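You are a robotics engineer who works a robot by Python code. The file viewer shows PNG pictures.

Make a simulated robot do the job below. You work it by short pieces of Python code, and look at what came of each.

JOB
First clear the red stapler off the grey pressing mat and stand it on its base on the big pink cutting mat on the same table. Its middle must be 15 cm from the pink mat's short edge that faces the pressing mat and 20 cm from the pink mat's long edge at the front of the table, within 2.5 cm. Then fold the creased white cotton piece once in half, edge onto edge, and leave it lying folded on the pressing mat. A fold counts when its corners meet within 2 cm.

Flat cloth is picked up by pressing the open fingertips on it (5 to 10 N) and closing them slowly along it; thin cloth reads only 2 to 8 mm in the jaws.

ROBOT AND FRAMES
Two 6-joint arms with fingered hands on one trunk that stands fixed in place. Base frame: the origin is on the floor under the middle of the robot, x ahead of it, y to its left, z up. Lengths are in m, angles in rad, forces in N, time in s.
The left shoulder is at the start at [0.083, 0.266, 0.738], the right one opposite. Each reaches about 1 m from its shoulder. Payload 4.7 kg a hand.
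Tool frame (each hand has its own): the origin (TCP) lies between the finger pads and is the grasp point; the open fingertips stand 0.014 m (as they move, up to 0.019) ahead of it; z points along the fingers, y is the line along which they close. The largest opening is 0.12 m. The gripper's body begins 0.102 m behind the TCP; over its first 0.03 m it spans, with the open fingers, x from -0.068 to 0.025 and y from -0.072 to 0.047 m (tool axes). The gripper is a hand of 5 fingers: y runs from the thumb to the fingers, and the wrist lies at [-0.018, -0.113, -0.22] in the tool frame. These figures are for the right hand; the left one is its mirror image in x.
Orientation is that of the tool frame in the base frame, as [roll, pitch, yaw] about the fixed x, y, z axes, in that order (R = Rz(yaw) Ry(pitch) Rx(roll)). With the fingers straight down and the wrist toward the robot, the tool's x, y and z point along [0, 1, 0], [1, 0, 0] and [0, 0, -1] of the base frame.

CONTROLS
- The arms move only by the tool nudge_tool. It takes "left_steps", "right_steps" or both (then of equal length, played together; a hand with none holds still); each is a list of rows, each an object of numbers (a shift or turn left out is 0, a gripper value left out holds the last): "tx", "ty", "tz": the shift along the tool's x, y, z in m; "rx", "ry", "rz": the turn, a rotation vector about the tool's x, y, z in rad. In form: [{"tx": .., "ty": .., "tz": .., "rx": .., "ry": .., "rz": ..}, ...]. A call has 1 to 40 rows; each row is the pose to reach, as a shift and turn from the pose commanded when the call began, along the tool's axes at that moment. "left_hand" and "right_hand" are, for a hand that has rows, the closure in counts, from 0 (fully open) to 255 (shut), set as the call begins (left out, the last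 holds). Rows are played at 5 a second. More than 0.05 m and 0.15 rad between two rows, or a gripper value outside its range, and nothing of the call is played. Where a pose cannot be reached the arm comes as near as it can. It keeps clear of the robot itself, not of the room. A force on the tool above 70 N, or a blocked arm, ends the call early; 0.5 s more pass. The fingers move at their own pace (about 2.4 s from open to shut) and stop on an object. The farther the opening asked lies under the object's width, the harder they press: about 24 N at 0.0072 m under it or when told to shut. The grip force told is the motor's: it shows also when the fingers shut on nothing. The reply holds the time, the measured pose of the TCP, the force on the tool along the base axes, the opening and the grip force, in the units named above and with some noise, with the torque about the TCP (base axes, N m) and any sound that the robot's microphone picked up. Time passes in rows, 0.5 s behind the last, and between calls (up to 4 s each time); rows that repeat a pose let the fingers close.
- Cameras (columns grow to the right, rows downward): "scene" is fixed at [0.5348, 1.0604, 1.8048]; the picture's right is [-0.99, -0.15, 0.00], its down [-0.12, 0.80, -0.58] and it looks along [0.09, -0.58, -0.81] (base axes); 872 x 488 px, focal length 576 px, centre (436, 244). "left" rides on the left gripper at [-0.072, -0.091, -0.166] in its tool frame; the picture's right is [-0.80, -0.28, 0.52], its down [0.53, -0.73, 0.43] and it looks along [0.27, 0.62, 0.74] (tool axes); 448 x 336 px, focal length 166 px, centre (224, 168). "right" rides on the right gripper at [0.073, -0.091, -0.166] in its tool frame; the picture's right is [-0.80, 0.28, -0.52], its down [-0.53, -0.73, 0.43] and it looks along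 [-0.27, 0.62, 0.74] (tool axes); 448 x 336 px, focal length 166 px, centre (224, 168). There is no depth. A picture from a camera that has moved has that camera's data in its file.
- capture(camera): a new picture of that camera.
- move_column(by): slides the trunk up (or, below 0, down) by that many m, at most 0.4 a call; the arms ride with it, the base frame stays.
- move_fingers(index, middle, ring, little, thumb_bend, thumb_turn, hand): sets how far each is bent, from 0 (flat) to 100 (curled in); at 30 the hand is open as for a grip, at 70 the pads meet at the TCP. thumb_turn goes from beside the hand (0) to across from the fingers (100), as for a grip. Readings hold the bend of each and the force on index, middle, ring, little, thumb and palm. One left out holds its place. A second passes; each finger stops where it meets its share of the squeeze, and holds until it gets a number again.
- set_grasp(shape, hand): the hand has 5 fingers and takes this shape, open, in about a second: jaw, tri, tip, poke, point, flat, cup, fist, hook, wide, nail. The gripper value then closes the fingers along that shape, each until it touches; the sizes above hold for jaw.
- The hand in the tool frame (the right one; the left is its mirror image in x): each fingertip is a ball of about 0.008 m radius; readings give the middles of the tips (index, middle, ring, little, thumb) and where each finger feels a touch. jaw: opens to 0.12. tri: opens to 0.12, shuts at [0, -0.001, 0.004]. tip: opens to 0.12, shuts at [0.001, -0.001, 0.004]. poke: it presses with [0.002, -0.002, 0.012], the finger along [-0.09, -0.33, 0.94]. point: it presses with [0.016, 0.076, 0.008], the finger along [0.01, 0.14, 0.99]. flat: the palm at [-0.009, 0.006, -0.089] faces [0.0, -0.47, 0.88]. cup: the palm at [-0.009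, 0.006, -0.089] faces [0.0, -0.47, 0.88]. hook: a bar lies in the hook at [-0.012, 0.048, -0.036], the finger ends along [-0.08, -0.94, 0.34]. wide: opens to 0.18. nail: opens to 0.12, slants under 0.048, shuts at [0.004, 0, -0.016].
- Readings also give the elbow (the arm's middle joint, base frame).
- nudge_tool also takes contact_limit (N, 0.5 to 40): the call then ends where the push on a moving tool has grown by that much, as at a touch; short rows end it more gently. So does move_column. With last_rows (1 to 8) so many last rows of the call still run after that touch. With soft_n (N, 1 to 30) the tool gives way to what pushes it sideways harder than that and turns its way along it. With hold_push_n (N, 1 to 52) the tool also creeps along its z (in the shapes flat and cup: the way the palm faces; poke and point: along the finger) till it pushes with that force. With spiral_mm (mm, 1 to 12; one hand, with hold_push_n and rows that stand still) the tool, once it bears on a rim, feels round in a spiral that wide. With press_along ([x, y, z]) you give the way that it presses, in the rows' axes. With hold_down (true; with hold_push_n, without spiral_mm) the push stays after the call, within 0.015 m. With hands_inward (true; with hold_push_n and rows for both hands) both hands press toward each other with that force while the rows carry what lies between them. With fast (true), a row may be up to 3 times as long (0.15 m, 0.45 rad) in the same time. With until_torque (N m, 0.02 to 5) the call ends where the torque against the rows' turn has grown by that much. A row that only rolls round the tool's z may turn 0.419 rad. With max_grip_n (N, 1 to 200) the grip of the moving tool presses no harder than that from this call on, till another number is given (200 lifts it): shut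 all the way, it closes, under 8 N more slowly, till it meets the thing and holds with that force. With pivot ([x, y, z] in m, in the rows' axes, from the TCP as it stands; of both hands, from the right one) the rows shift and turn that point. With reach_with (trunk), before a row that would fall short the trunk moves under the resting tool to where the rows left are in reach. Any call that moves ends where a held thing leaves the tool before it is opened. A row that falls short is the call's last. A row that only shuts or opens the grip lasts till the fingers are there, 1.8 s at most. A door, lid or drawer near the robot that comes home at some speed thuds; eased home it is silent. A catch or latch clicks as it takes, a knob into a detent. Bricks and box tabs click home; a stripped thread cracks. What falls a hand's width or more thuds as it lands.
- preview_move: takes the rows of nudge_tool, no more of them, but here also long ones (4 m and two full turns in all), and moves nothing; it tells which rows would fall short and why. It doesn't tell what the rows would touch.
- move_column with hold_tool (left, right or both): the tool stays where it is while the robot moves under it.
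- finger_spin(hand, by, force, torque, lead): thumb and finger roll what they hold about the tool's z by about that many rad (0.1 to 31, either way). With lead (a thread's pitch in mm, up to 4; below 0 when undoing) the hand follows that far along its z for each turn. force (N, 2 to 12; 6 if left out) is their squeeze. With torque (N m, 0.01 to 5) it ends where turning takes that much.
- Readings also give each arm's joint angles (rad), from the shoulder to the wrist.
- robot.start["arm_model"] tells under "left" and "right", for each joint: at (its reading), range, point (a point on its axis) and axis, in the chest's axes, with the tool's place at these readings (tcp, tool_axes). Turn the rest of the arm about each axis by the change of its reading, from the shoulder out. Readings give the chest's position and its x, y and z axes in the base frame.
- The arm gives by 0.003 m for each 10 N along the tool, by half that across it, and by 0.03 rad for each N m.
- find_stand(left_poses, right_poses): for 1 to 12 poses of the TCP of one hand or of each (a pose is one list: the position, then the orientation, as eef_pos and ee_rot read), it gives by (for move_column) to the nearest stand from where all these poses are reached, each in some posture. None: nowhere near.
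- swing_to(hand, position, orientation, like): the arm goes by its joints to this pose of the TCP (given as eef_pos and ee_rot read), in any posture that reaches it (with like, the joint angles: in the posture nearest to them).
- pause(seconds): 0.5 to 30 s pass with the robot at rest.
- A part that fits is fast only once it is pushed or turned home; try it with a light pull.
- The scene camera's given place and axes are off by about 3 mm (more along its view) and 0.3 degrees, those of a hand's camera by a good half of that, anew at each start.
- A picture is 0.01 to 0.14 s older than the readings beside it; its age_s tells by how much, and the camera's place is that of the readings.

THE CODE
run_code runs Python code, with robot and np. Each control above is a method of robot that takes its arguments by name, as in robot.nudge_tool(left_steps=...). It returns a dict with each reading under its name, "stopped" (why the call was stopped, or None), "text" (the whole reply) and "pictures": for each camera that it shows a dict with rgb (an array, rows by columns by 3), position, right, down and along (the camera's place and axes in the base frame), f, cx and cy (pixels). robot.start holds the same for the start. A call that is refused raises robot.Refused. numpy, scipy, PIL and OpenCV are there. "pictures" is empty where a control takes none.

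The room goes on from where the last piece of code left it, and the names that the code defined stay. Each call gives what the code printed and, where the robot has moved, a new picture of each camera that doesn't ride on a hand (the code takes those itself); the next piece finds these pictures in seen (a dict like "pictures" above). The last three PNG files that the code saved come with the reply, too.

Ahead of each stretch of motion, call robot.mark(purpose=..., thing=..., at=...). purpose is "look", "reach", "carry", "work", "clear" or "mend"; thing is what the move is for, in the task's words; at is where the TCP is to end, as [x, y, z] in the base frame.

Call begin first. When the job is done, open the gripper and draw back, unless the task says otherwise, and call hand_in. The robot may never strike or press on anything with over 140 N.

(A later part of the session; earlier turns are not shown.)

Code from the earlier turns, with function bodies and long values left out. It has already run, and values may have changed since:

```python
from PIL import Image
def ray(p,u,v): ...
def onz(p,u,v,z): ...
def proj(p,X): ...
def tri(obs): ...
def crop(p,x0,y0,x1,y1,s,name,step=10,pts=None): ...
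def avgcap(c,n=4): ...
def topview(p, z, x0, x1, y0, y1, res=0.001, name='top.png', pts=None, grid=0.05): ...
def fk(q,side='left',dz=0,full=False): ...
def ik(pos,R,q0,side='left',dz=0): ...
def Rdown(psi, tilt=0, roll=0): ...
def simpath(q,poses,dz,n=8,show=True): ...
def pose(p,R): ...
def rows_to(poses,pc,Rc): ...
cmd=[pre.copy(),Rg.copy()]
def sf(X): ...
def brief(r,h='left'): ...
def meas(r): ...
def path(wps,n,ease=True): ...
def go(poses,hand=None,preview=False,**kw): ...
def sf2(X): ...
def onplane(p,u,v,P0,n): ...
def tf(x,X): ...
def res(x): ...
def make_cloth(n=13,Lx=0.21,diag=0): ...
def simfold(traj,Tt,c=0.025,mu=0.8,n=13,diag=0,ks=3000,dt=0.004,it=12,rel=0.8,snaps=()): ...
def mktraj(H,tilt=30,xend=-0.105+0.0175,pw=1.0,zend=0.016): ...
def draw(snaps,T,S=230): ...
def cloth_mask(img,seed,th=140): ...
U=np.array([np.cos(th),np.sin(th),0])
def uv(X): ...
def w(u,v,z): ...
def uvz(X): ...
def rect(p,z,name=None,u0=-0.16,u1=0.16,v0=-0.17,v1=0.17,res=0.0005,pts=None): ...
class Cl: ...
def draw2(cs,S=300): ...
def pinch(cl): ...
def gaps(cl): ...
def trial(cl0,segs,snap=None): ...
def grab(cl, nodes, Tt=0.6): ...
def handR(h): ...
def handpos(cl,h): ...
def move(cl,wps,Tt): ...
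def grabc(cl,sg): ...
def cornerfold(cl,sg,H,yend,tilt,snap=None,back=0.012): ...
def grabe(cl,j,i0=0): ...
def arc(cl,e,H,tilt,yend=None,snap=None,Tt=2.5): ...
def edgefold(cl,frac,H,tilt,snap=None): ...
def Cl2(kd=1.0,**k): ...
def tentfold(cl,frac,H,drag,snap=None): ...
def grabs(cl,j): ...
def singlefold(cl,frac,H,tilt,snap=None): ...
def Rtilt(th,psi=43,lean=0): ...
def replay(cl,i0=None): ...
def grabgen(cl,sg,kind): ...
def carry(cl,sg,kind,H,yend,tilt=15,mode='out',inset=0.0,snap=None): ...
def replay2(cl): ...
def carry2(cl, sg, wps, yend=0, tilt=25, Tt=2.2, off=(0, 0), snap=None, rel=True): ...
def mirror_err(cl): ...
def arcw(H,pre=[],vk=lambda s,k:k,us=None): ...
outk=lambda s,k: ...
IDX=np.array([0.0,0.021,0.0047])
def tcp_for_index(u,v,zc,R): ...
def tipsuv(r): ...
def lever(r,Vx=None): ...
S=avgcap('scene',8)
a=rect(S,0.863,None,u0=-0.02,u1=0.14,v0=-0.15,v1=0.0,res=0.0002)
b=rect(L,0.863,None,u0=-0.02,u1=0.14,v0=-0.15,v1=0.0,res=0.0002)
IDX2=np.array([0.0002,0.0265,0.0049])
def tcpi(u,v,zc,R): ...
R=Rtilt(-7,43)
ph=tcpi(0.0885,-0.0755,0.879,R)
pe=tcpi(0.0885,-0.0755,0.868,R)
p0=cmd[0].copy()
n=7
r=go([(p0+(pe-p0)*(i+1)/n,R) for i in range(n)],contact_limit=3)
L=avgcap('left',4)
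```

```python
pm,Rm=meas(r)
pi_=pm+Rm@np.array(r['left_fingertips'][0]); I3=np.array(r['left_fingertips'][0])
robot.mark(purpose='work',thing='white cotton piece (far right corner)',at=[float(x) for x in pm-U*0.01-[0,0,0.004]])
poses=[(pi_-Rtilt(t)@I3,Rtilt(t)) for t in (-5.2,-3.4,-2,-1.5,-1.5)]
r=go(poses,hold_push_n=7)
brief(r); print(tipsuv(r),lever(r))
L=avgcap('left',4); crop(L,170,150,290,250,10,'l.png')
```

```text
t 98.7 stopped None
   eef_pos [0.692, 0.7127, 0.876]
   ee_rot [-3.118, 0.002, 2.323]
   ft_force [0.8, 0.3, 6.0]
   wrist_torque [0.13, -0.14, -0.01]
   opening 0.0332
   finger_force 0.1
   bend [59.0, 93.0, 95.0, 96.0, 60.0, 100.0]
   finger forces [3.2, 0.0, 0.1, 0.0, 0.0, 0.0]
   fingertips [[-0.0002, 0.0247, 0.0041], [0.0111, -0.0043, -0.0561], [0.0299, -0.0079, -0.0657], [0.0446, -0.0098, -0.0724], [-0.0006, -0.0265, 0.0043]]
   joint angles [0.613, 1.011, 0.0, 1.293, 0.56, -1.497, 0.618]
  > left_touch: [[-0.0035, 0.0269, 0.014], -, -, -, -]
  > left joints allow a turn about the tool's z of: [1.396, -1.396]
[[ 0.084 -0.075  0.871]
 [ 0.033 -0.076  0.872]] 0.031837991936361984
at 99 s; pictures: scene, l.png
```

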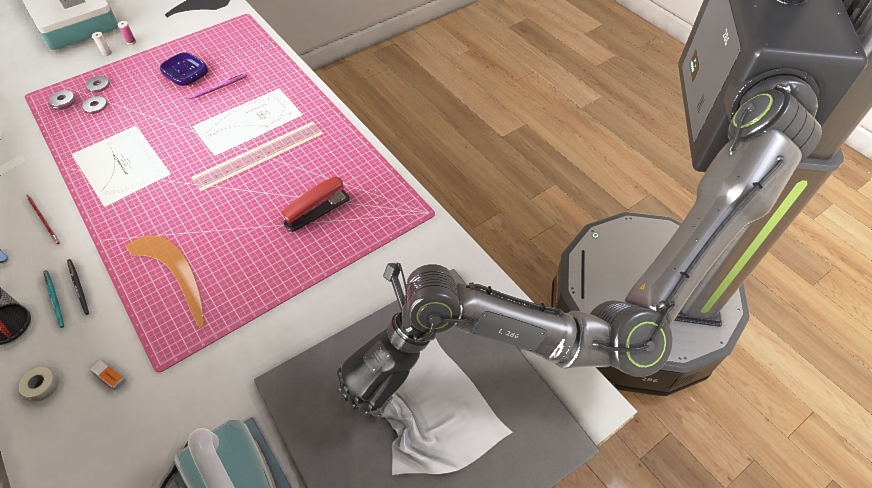

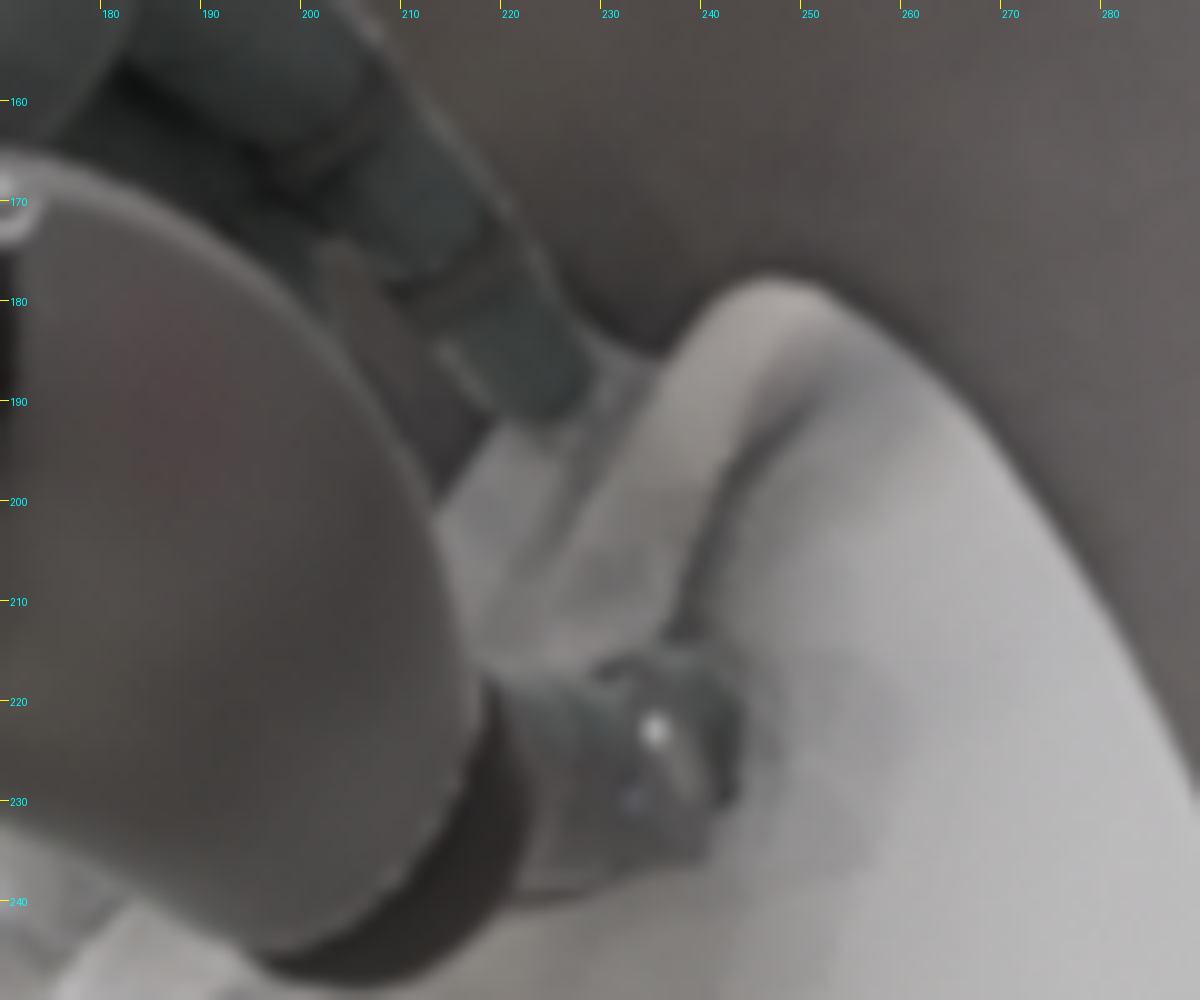

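```python
p0=cmd[0].copy()
poses=[(p0-U*0.007*s,Rtilt(-1.5-1.5*s)) for s in (0.3,0.6,0.85,1,1,1,1,1)]
r=go(poses,hand=255,hold_push_n=7,max_grip_n=7.5)
brief(r); print(tipsuv(r),lever(r))
L=avgcap('left',4); crop(L,170,150,290,250,10,'l.png')
S=avgcap('scene',4); crop(S,320,300,560,488,5,'s.png')
```

```text
t 101.0 stopped None
   eef_pos [0.6886, 0.7076, 0.8776]
   ee_rot [-3.092, 0.002, 2.318]
   ft_force [1.6, 1.6, 6.6]
   wrist_torque [0.07, -0.05, 0.03]
   opening 0.0
   finger_force 7.8
   bend [66.0, 97.0, 99.0, 100.0, 70.0, 100.0]
   finger forces [2.4, 0.1, 0.0, 0.1, 0.0, 0.0]
   fingertips [[-0.0009, 0.0072, 0.0061], [0.011, -0.0054, -0.0646], [0.0292, -0.0081, -0.072], [0.0433, -0.0088, -0.0788], [0.0006, -0.0085, 0.0046]]
   joint angles [0.614, 1.014, 0.0, 1.293, 0.581, -1.522, 0.613]
  > left_touch: [[-0.0047, 0.0122, 0.0137], -, -, -, -]
  > left joints allow a turn about the tool's z of: [1.396, -1.396]
[[ 0.061 -0.078  0.871]
 [ 0.045 -0.076  0.873]] 0.012774354535328082
at 101 s; pictures: scene, l.png, s.png
```

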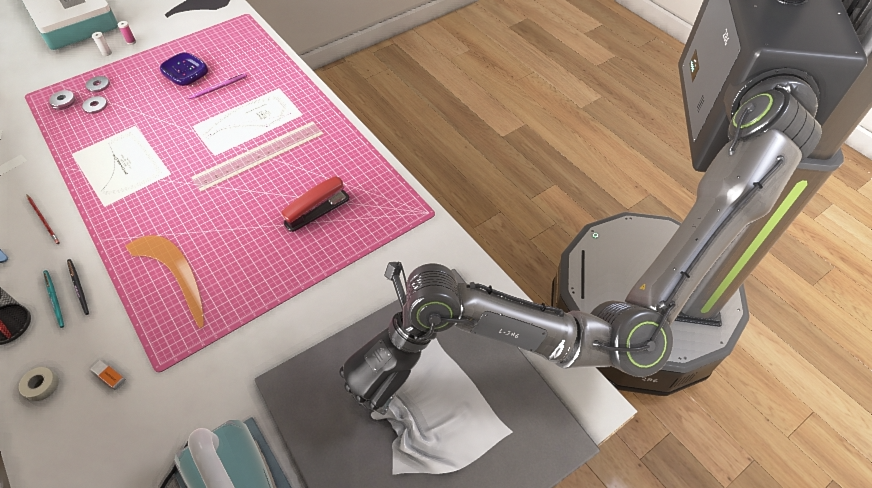

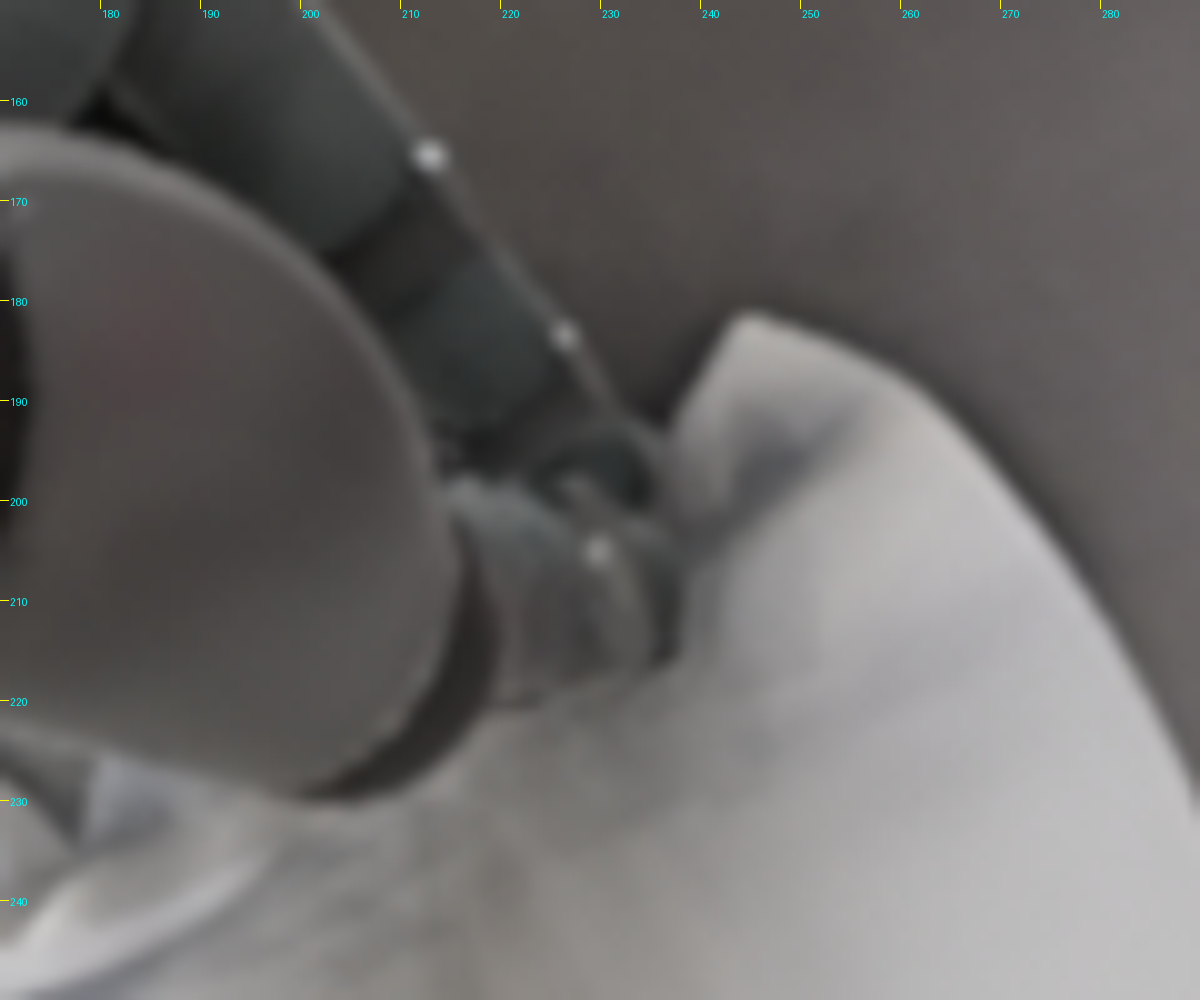

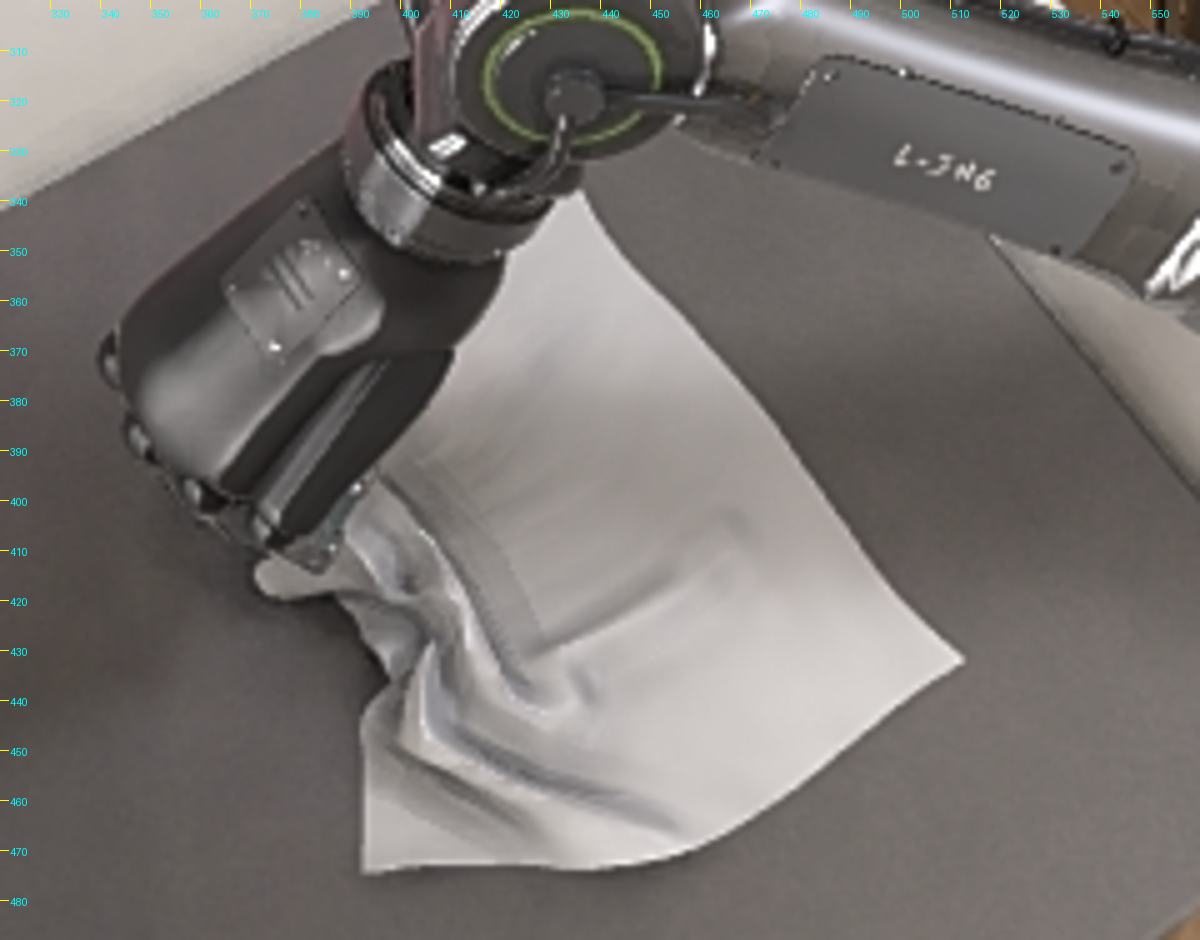

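```python
p0=cmd[0].copy()
robot.mark(purpose='work',thing='white cotton piece (fold the right corner over)',at=[float(x) for x in w(-0.065,-0.09,0.885)])
poses=[(p0+[0,0,h]-U*s,Rtilt(t)) for h,s,t in ((0.004,0.0,-3),(0.011,0.002,-2),(0.018,0.007,0),(0.024,0.014,2))]
r=go(poses)
brief(r); print(tipsuv(r))
L=avgcap('left',4); crop(L,150,130,310,270,8,'l.png')
S=avgcap('scene',4); crop(S,320,300,560,488,5,'s.png')
```

```text
t 102.5 stopped None
   eef_pos [0.6778, 0.6987, 0.897]
   ee_rot [3.115, 0.0, 2.325]
   ft_force [-1.5, -0.2, -0.6]
   wrist_torque [0.03, -0.04, 0.02]
   opening 0.0
   finger_force 7.5
   bend [68.0, 100.0, 100.0, 100.0, 70.0, 100.0]
   finger forces [0.0, 0.0, 0.1, 0.1, 0.0, 0.0]
   fingertips [[-0.0016, 0.0047, 0.0051], [0.0111, -0.0028, -0.068], [0.0304, -0.0061, -0.0762], [0.0443, -0.0089, -0.0812], [0.0015, -0.0073, 0.0042]]
   joint angles [0.553, 1.051, 0.0, 1.452, 0.569, -1.539, 0.707]
  > left joints allow a turn about the tool's z of: [1.571, -1.047]
[[ 0.045 -0.077  0.892]
 [ 0.033 -0.074  0.893]]
at 106 s; pictures: scene, l.png, s.png
```

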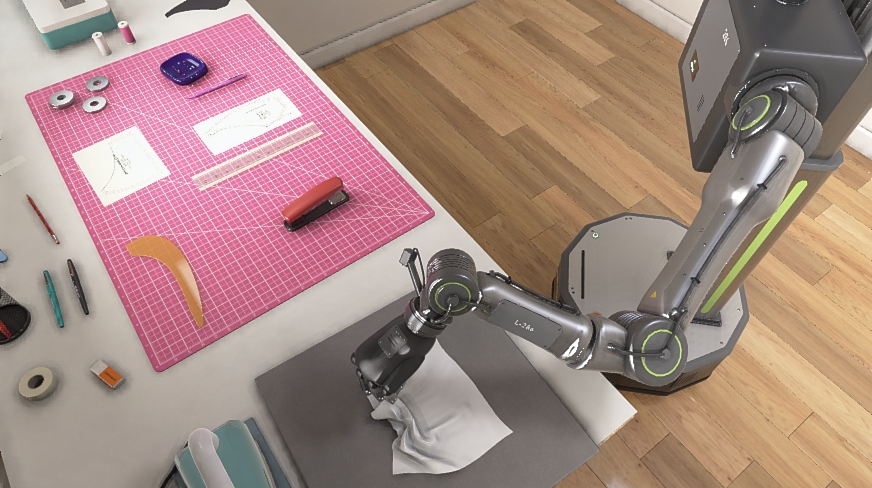

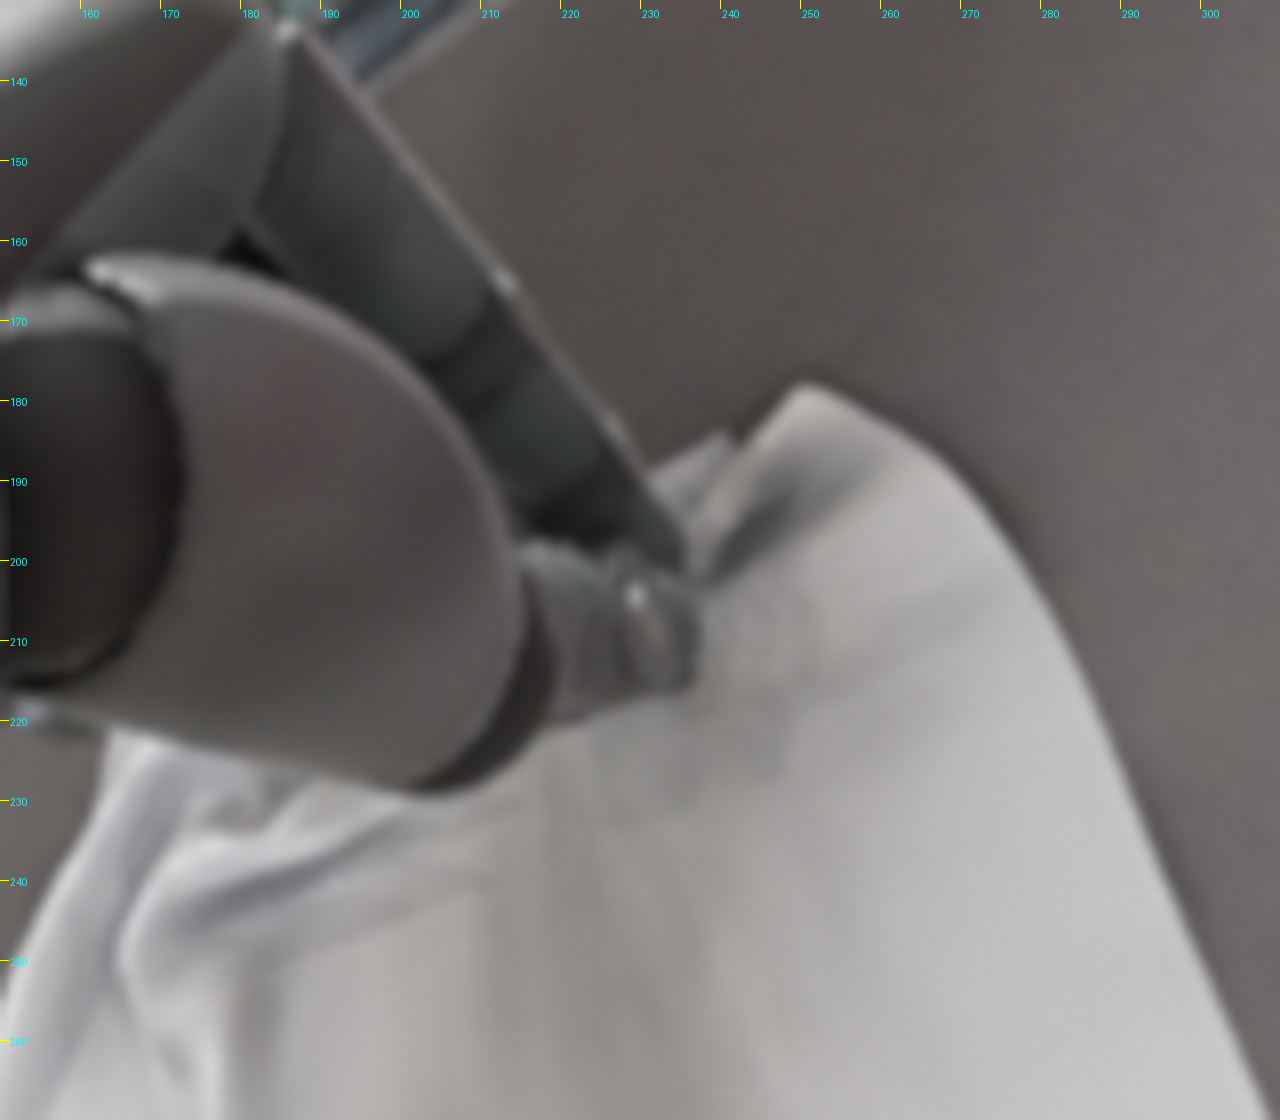

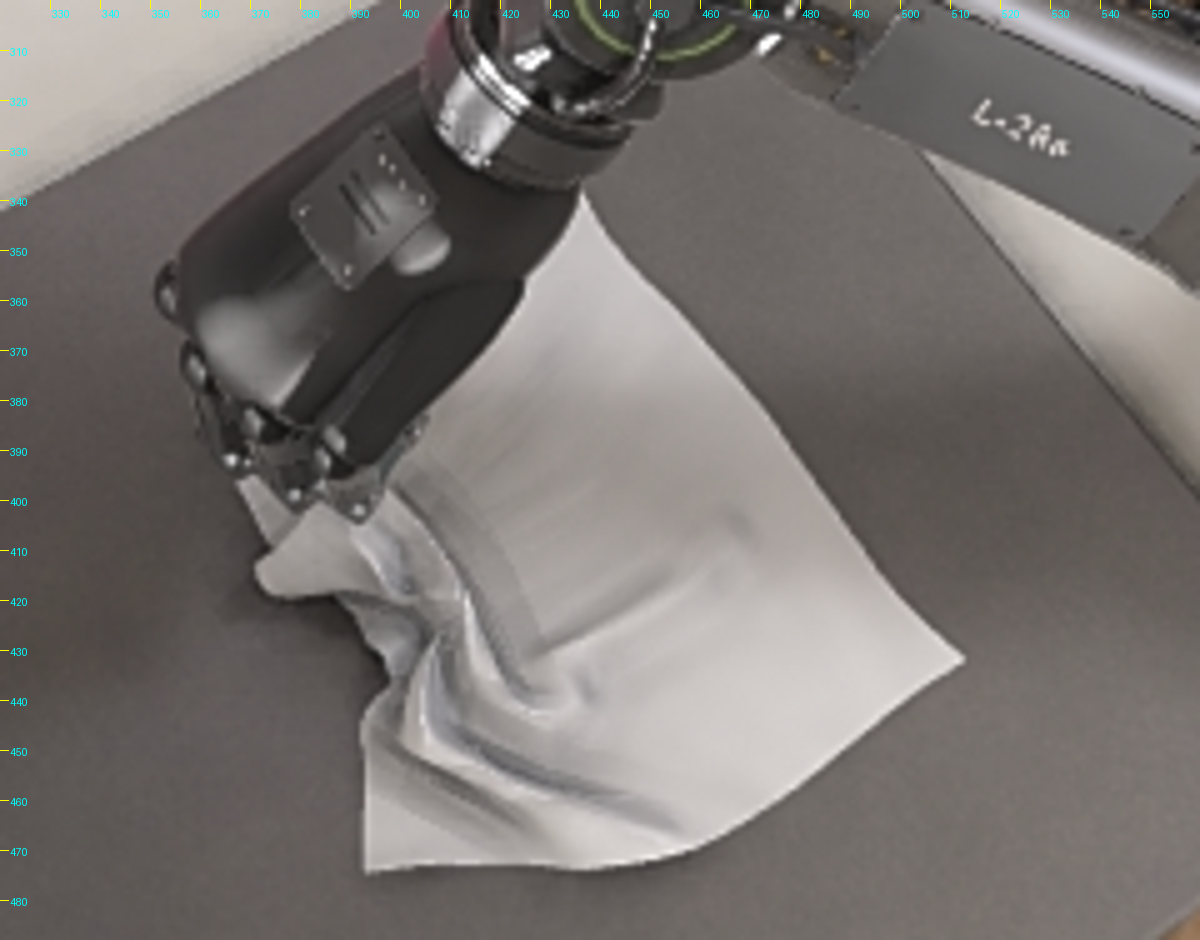

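```python
S=avgcap('scene',8); L=avgcap('left',8)
a=rect(S,0.863,None,u0=-0.04,u1=0.12,v0=-0.15,v1=0.0,res=0.0002)
b=rect(L,0.863,None,u0=-0.04,u1=0.12,v0=-0.15,v1=0.0,res=0.0002)
Image.fromarray(np.hstack([a,b])).save('r.png')
crop(S,350,380,420,440,16,'s.png',step=5)
crop(L,200,165,280,230,14,'l.png',step=5)
print(uvz(onz(S,367,396,0.863)),uvz(onz(L,240.5,183.8,0.863)),uvz(tri([(S,367,396),(L,240.5,183.8)])))
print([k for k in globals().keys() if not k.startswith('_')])
```

```text
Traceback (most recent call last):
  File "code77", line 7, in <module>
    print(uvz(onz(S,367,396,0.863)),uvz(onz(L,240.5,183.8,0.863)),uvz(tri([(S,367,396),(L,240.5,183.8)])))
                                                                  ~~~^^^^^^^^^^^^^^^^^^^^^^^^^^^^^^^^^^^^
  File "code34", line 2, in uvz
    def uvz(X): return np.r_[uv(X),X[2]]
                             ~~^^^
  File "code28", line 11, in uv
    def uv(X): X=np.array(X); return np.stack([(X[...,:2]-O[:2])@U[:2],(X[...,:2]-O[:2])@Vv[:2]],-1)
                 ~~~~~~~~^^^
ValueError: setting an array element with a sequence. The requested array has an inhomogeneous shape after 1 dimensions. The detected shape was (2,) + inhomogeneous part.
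at 107 s; pictures: r.png, s.png, l.png
```

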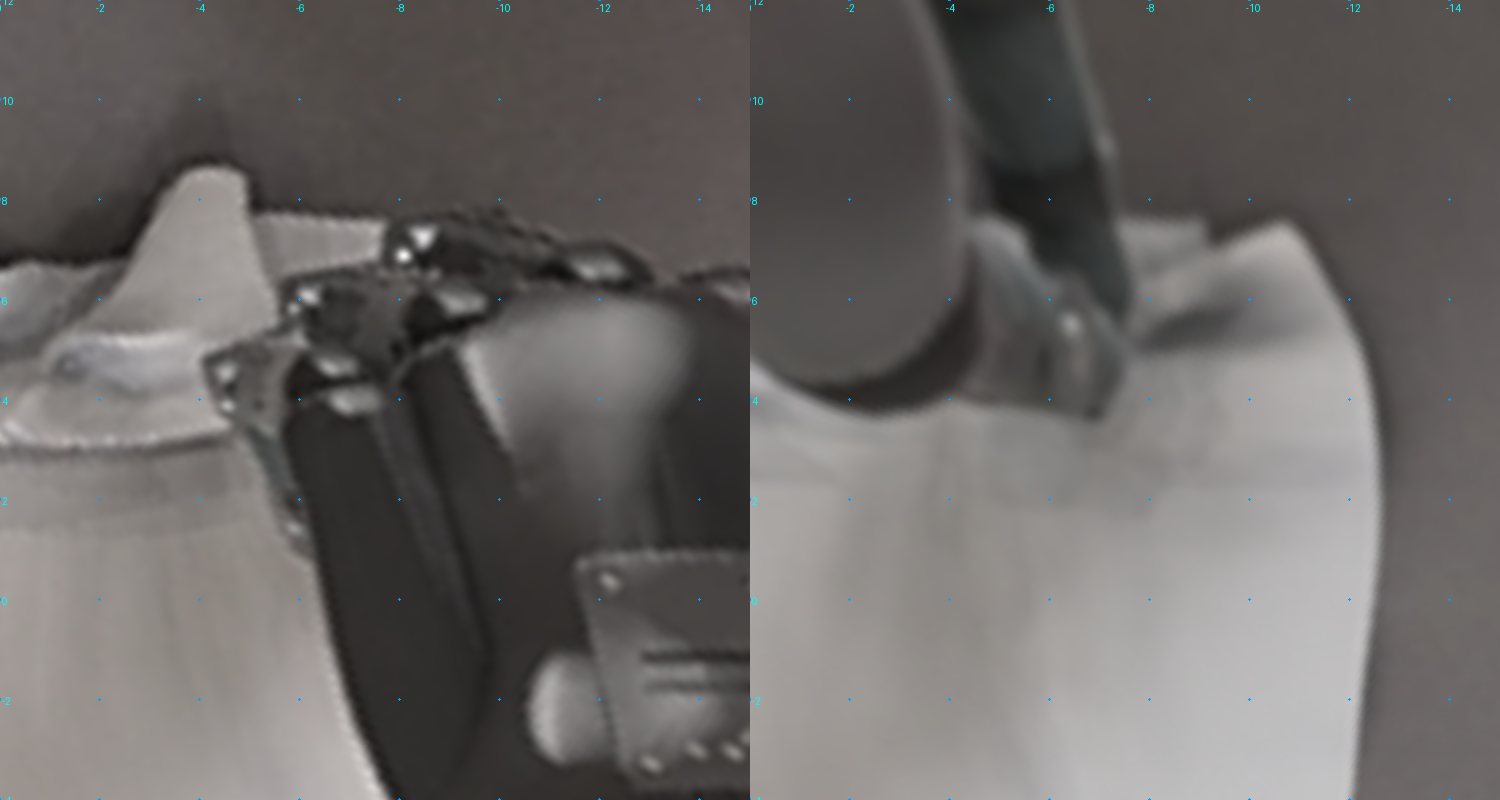

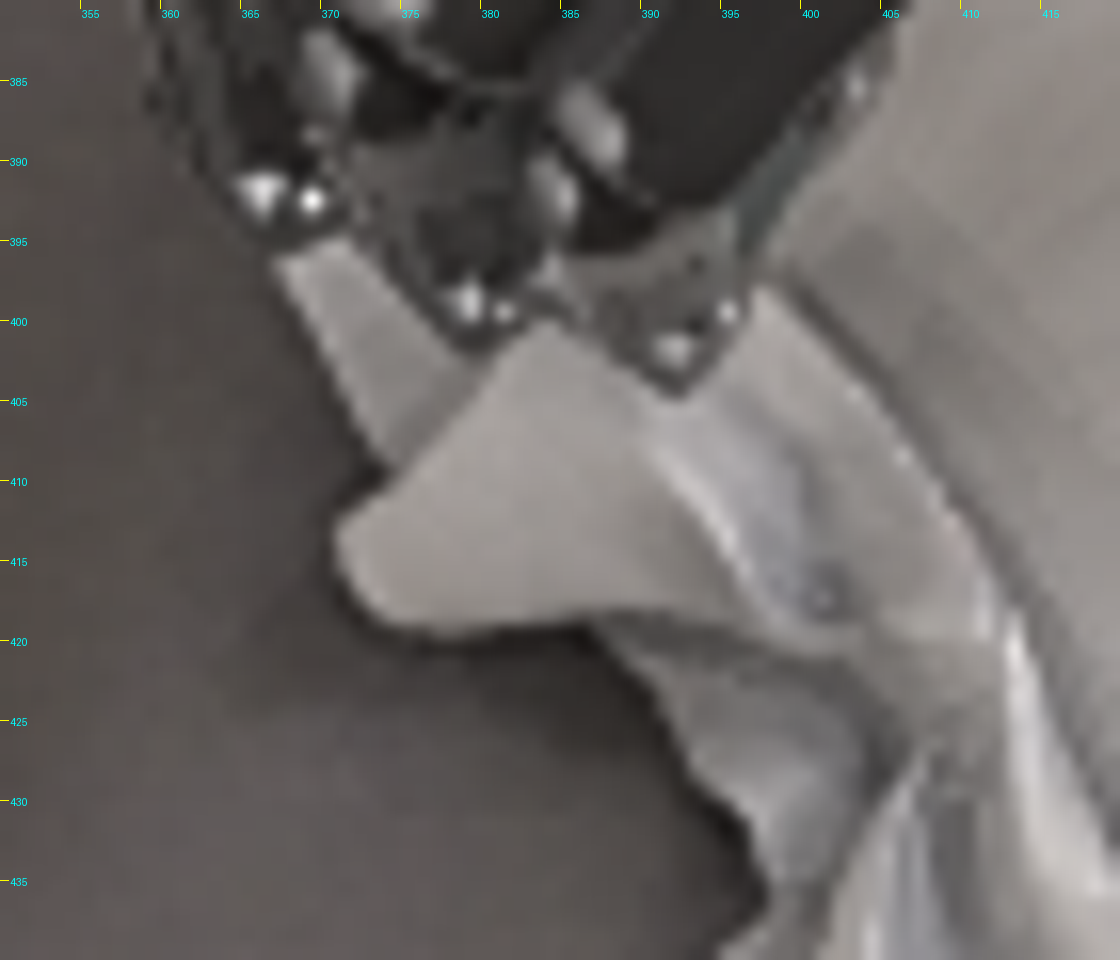

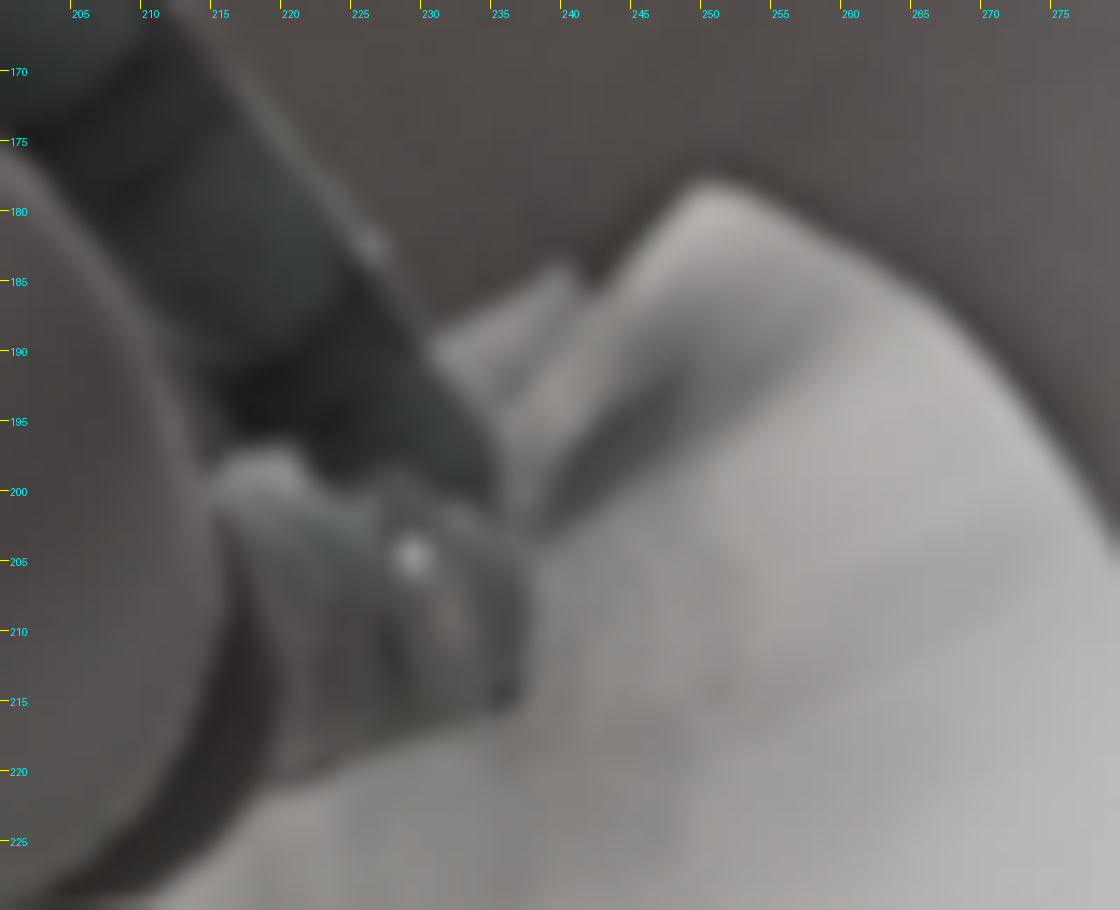

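```python
R=Rtilt(-5,35)
pp=w(0.052,-0.076,0.918)
robot.mark(purpose='mend',thing='white cotton piece (far right corner)',at=[float(x) for x in w(0.043,-0.07,0.878)])
r=go(path([(pp,R)],4))
r=robot.set_grasp(shape='jaw',hand='left')
brief(r)
S=avgcap('scene',6); L=avgcap('left',6)
a=rect(S,0.863,None,u0=-0.13,u1=0.15,v0=-0.15,v1=0.15,res=0.0004)
b=rect(L,0.863,None,u0=-0.13,u1=0.15,v0=-0.15,v1=0.15,res=0.0004)
Image.fromarray(np.hstack([a,b])).save('r.png')
crop(L,190,160,300,250,12,'l.png',step=5)
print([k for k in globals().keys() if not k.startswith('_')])
```

```text
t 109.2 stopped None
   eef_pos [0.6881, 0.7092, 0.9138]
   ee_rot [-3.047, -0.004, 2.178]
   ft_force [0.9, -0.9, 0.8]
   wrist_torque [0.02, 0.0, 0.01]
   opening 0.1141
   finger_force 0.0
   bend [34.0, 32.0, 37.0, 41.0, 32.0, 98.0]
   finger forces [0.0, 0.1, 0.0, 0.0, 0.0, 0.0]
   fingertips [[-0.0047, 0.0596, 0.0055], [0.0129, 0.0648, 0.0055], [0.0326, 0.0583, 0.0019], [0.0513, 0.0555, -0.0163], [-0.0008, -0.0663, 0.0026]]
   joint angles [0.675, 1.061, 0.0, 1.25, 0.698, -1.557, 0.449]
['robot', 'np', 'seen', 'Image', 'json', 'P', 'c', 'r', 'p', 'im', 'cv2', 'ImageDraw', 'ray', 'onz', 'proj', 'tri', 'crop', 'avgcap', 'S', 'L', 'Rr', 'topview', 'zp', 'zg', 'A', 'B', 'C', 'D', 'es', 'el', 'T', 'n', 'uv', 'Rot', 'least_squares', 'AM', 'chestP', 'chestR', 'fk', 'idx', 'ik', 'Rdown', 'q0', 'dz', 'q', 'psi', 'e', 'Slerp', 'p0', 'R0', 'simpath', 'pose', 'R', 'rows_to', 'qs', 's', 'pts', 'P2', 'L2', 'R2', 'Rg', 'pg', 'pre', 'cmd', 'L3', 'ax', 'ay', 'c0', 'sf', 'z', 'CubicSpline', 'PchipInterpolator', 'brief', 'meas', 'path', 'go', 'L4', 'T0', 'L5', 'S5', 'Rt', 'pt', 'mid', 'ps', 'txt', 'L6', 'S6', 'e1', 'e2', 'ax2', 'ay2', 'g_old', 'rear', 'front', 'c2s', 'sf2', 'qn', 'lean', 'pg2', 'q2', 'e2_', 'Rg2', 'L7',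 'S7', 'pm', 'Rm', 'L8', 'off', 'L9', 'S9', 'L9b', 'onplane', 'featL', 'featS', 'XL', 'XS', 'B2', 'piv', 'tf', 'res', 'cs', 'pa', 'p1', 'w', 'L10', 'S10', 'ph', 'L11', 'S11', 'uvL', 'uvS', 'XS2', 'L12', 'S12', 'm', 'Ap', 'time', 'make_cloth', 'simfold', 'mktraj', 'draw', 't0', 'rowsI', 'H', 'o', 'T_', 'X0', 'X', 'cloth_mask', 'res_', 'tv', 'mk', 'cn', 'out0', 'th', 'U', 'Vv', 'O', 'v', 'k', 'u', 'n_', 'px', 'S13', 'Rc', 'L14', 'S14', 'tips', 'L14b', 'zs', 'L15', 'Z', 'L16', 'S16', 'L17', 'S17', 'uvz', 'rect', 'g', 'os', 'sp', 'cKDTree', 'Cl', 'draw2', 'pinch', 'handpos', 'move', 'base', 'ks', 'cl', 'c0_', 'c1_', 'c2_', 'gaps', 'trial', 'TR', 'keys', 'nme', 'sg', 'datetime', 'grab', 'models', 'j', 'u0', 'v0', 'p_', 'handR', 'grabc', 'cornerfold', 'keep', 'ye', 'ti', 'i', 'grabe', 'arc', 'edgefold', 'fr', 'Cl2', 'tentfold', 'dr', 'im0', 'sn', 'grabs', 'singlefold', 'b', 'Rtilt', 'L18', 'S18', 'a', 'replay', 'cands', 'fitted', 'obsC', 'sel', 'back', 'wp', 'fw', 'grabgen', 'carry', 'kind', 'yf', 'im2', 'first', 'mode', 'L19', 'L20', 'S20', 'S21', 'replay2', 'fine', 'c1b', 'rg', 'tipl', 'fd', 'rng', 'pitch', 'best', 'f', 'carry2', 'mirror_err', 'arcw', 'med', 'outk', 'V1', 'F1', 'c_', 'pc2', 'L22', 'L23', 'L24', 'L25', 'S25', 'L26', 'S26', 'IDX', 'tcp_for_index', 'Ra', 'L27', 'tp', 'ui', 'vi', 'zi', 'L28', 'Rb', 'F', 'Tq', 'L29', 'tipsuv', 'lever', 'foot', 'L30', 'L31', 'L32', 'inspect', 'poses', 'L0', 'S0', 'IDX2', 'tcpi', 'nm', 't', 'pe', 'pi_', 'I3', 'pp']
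at 109 s; pictures: scene, r.png, l.png
```

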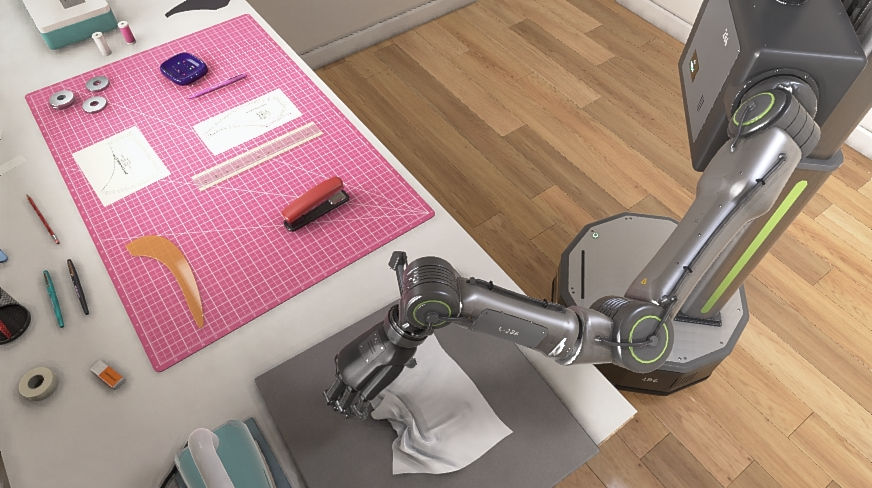

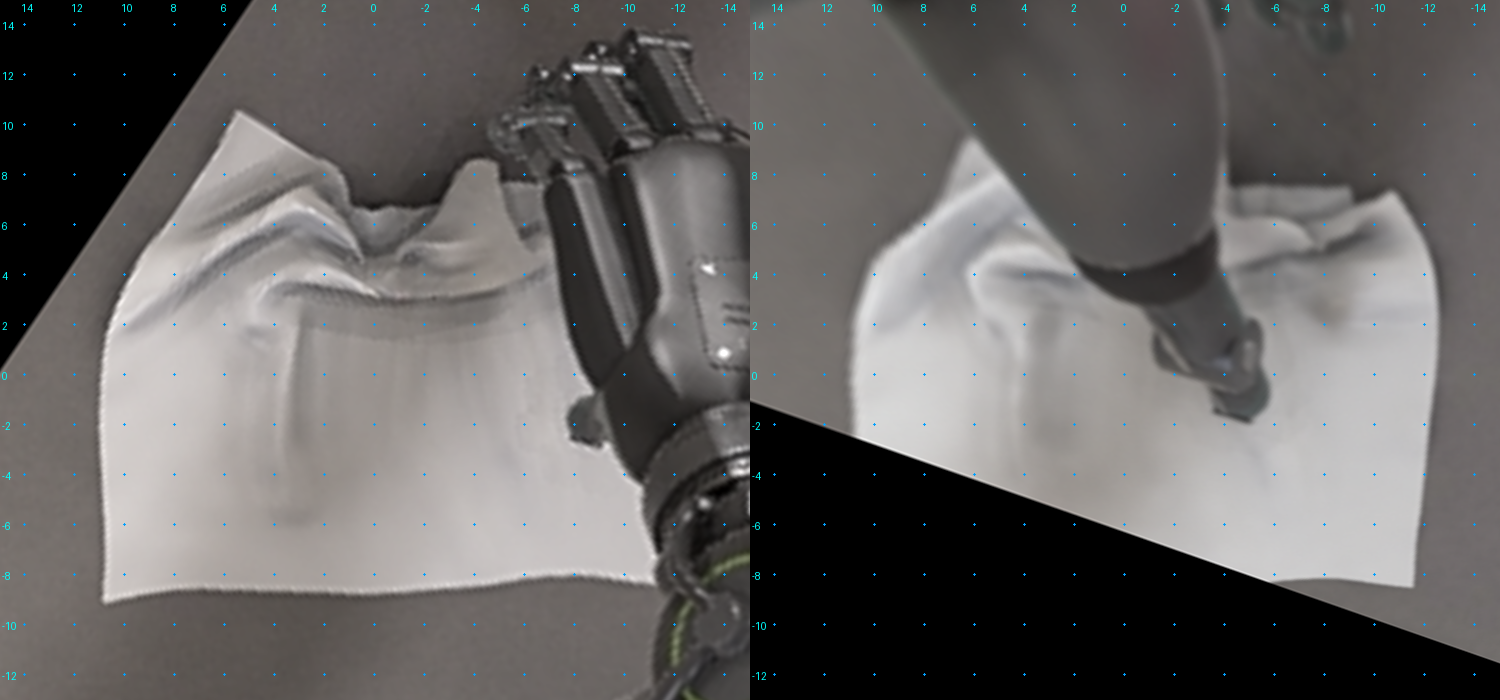

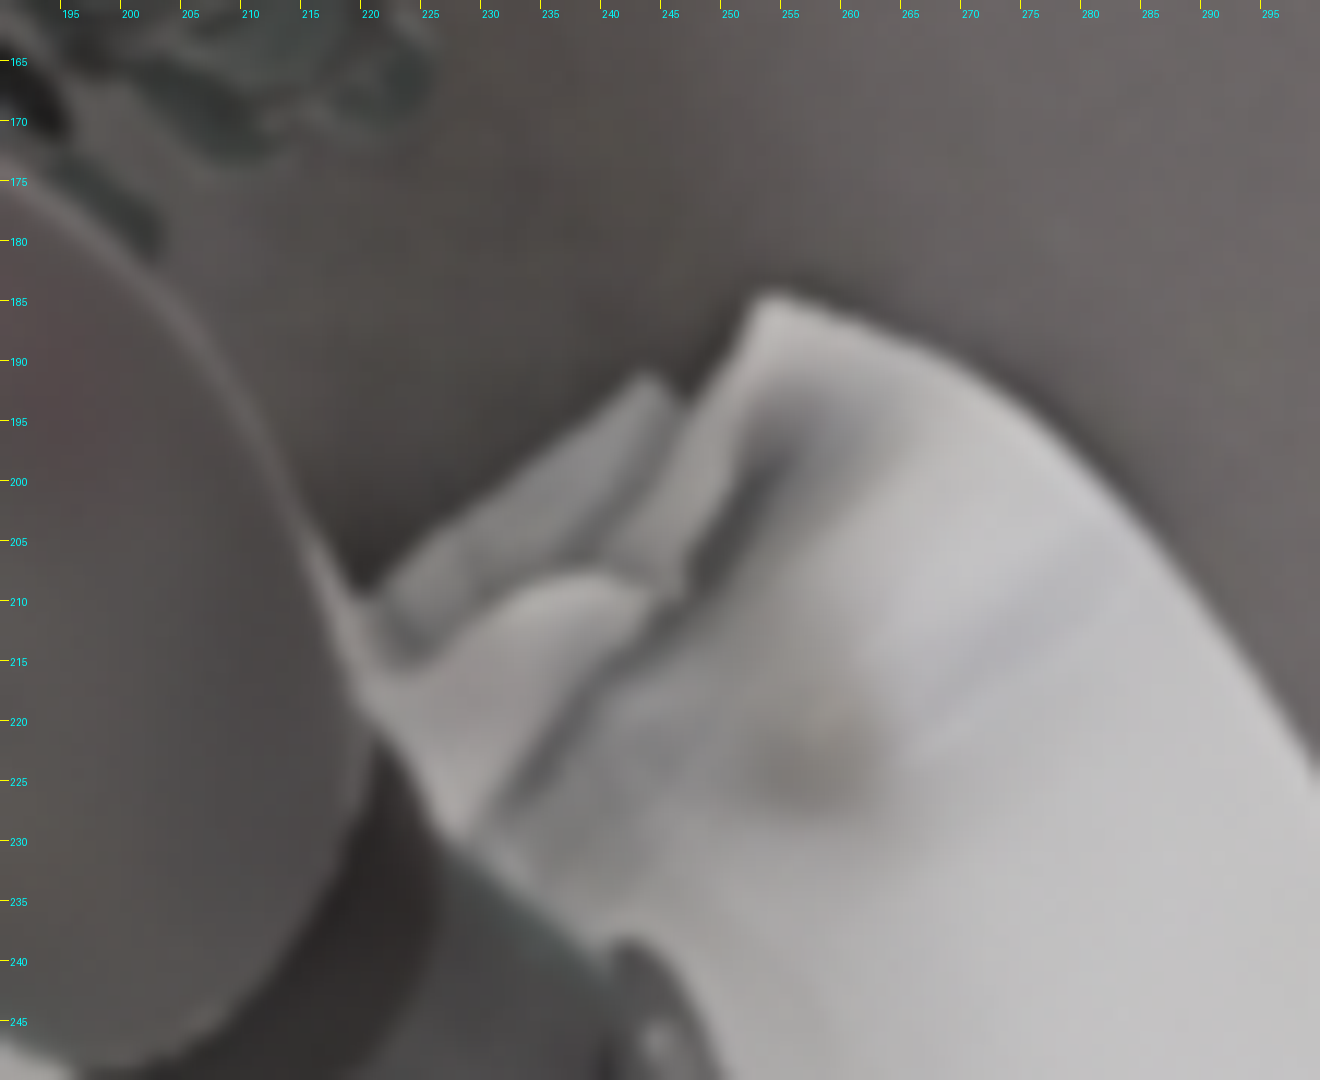

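```python
cmd[0],cmd[1]=meas(r)
IJ=np.array([-0.007,0.025,0.005])
def tcpj(u,v,zc,R,I=None): return w(u,v,zc)-R@(IJ if I is None else I)
R=Rtilt(-14,36)
print(robot.preview_move(left_steps=rows_to([(tcpj(0.069,-0.081,0.872,R),R),(tcpj(0.12,-0.11,0.872,Rtilt(-10,33)),Rtilt(-10,33))],cmd[0],cmd[1]))['text'][:200])
poses=path([(tcpj(0.076,-0.081,0.905,R),R),(tcpj(0.075,-0.081,0.884,R),R)],10)
r=go(poses,hand=183,max_grip_n=200)
brief(r)
def tipsall(r):
    pm,Rm=meas(r); t=np.array([pm+Rm@np.array(t) for t in r['left_fingertips']]); return np.c_[uv(t),t[:,2]]
print(tipsall(r))
L=avgcap('left',4); crop(L,170,150,290,250,10,'l.png')
```

```text
every row is in reach
left fingertips at the last pose, as now bent (base frame): [[0.786, 0.747, 0.866], [0.78, 0.765, 0.866], [0.765, 0.779, 0.87], [0.755, 0.794, 0.889], [0.679, 0.683, 0.891]]
t 111.6 stopped None
   eef_pos [0.6828, 0.7093, 0.8947]
   ee_rot [-2.894, 0.003, 2.203]
   ft_force [0.0, 0.8, -0.4]
   wrist_torque [0.02, -0.01, 0.02]
   opening 0.0342
   finger_force 0.1
   bend [59.0, 59.0, 58.0, 58.0, 58.0, 100.0]
   finger forces [0.0, 0.0, 0.0, 0.1, 0.1, 0.1]
   fingertips [[-0.0069, 0.025, 0.0056], [0.0122, 0.0252, 0.0044], [0.0334, 0.0258, 0.0015], [0.0513, 0.0288, -0.0138], [-0.0001, -0.0261, 0.0025]]
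   joint angles [0.763, 1.023, 0.0, 1.07, 0.695, -1.632, 0.368]
  > left joints allow a turn about the tool's z of: [0.873, -1.222]
[[ 0.073 -0.081  0.883]
 [ 0.075 -0.062  0.884]
 [ 0.079 -0.041  0.887]
 [ 0.088 -0.024  0.901]
 [ 0.025 -0.068  0.899]]
at 112 s; pictures: scene, l.png
```

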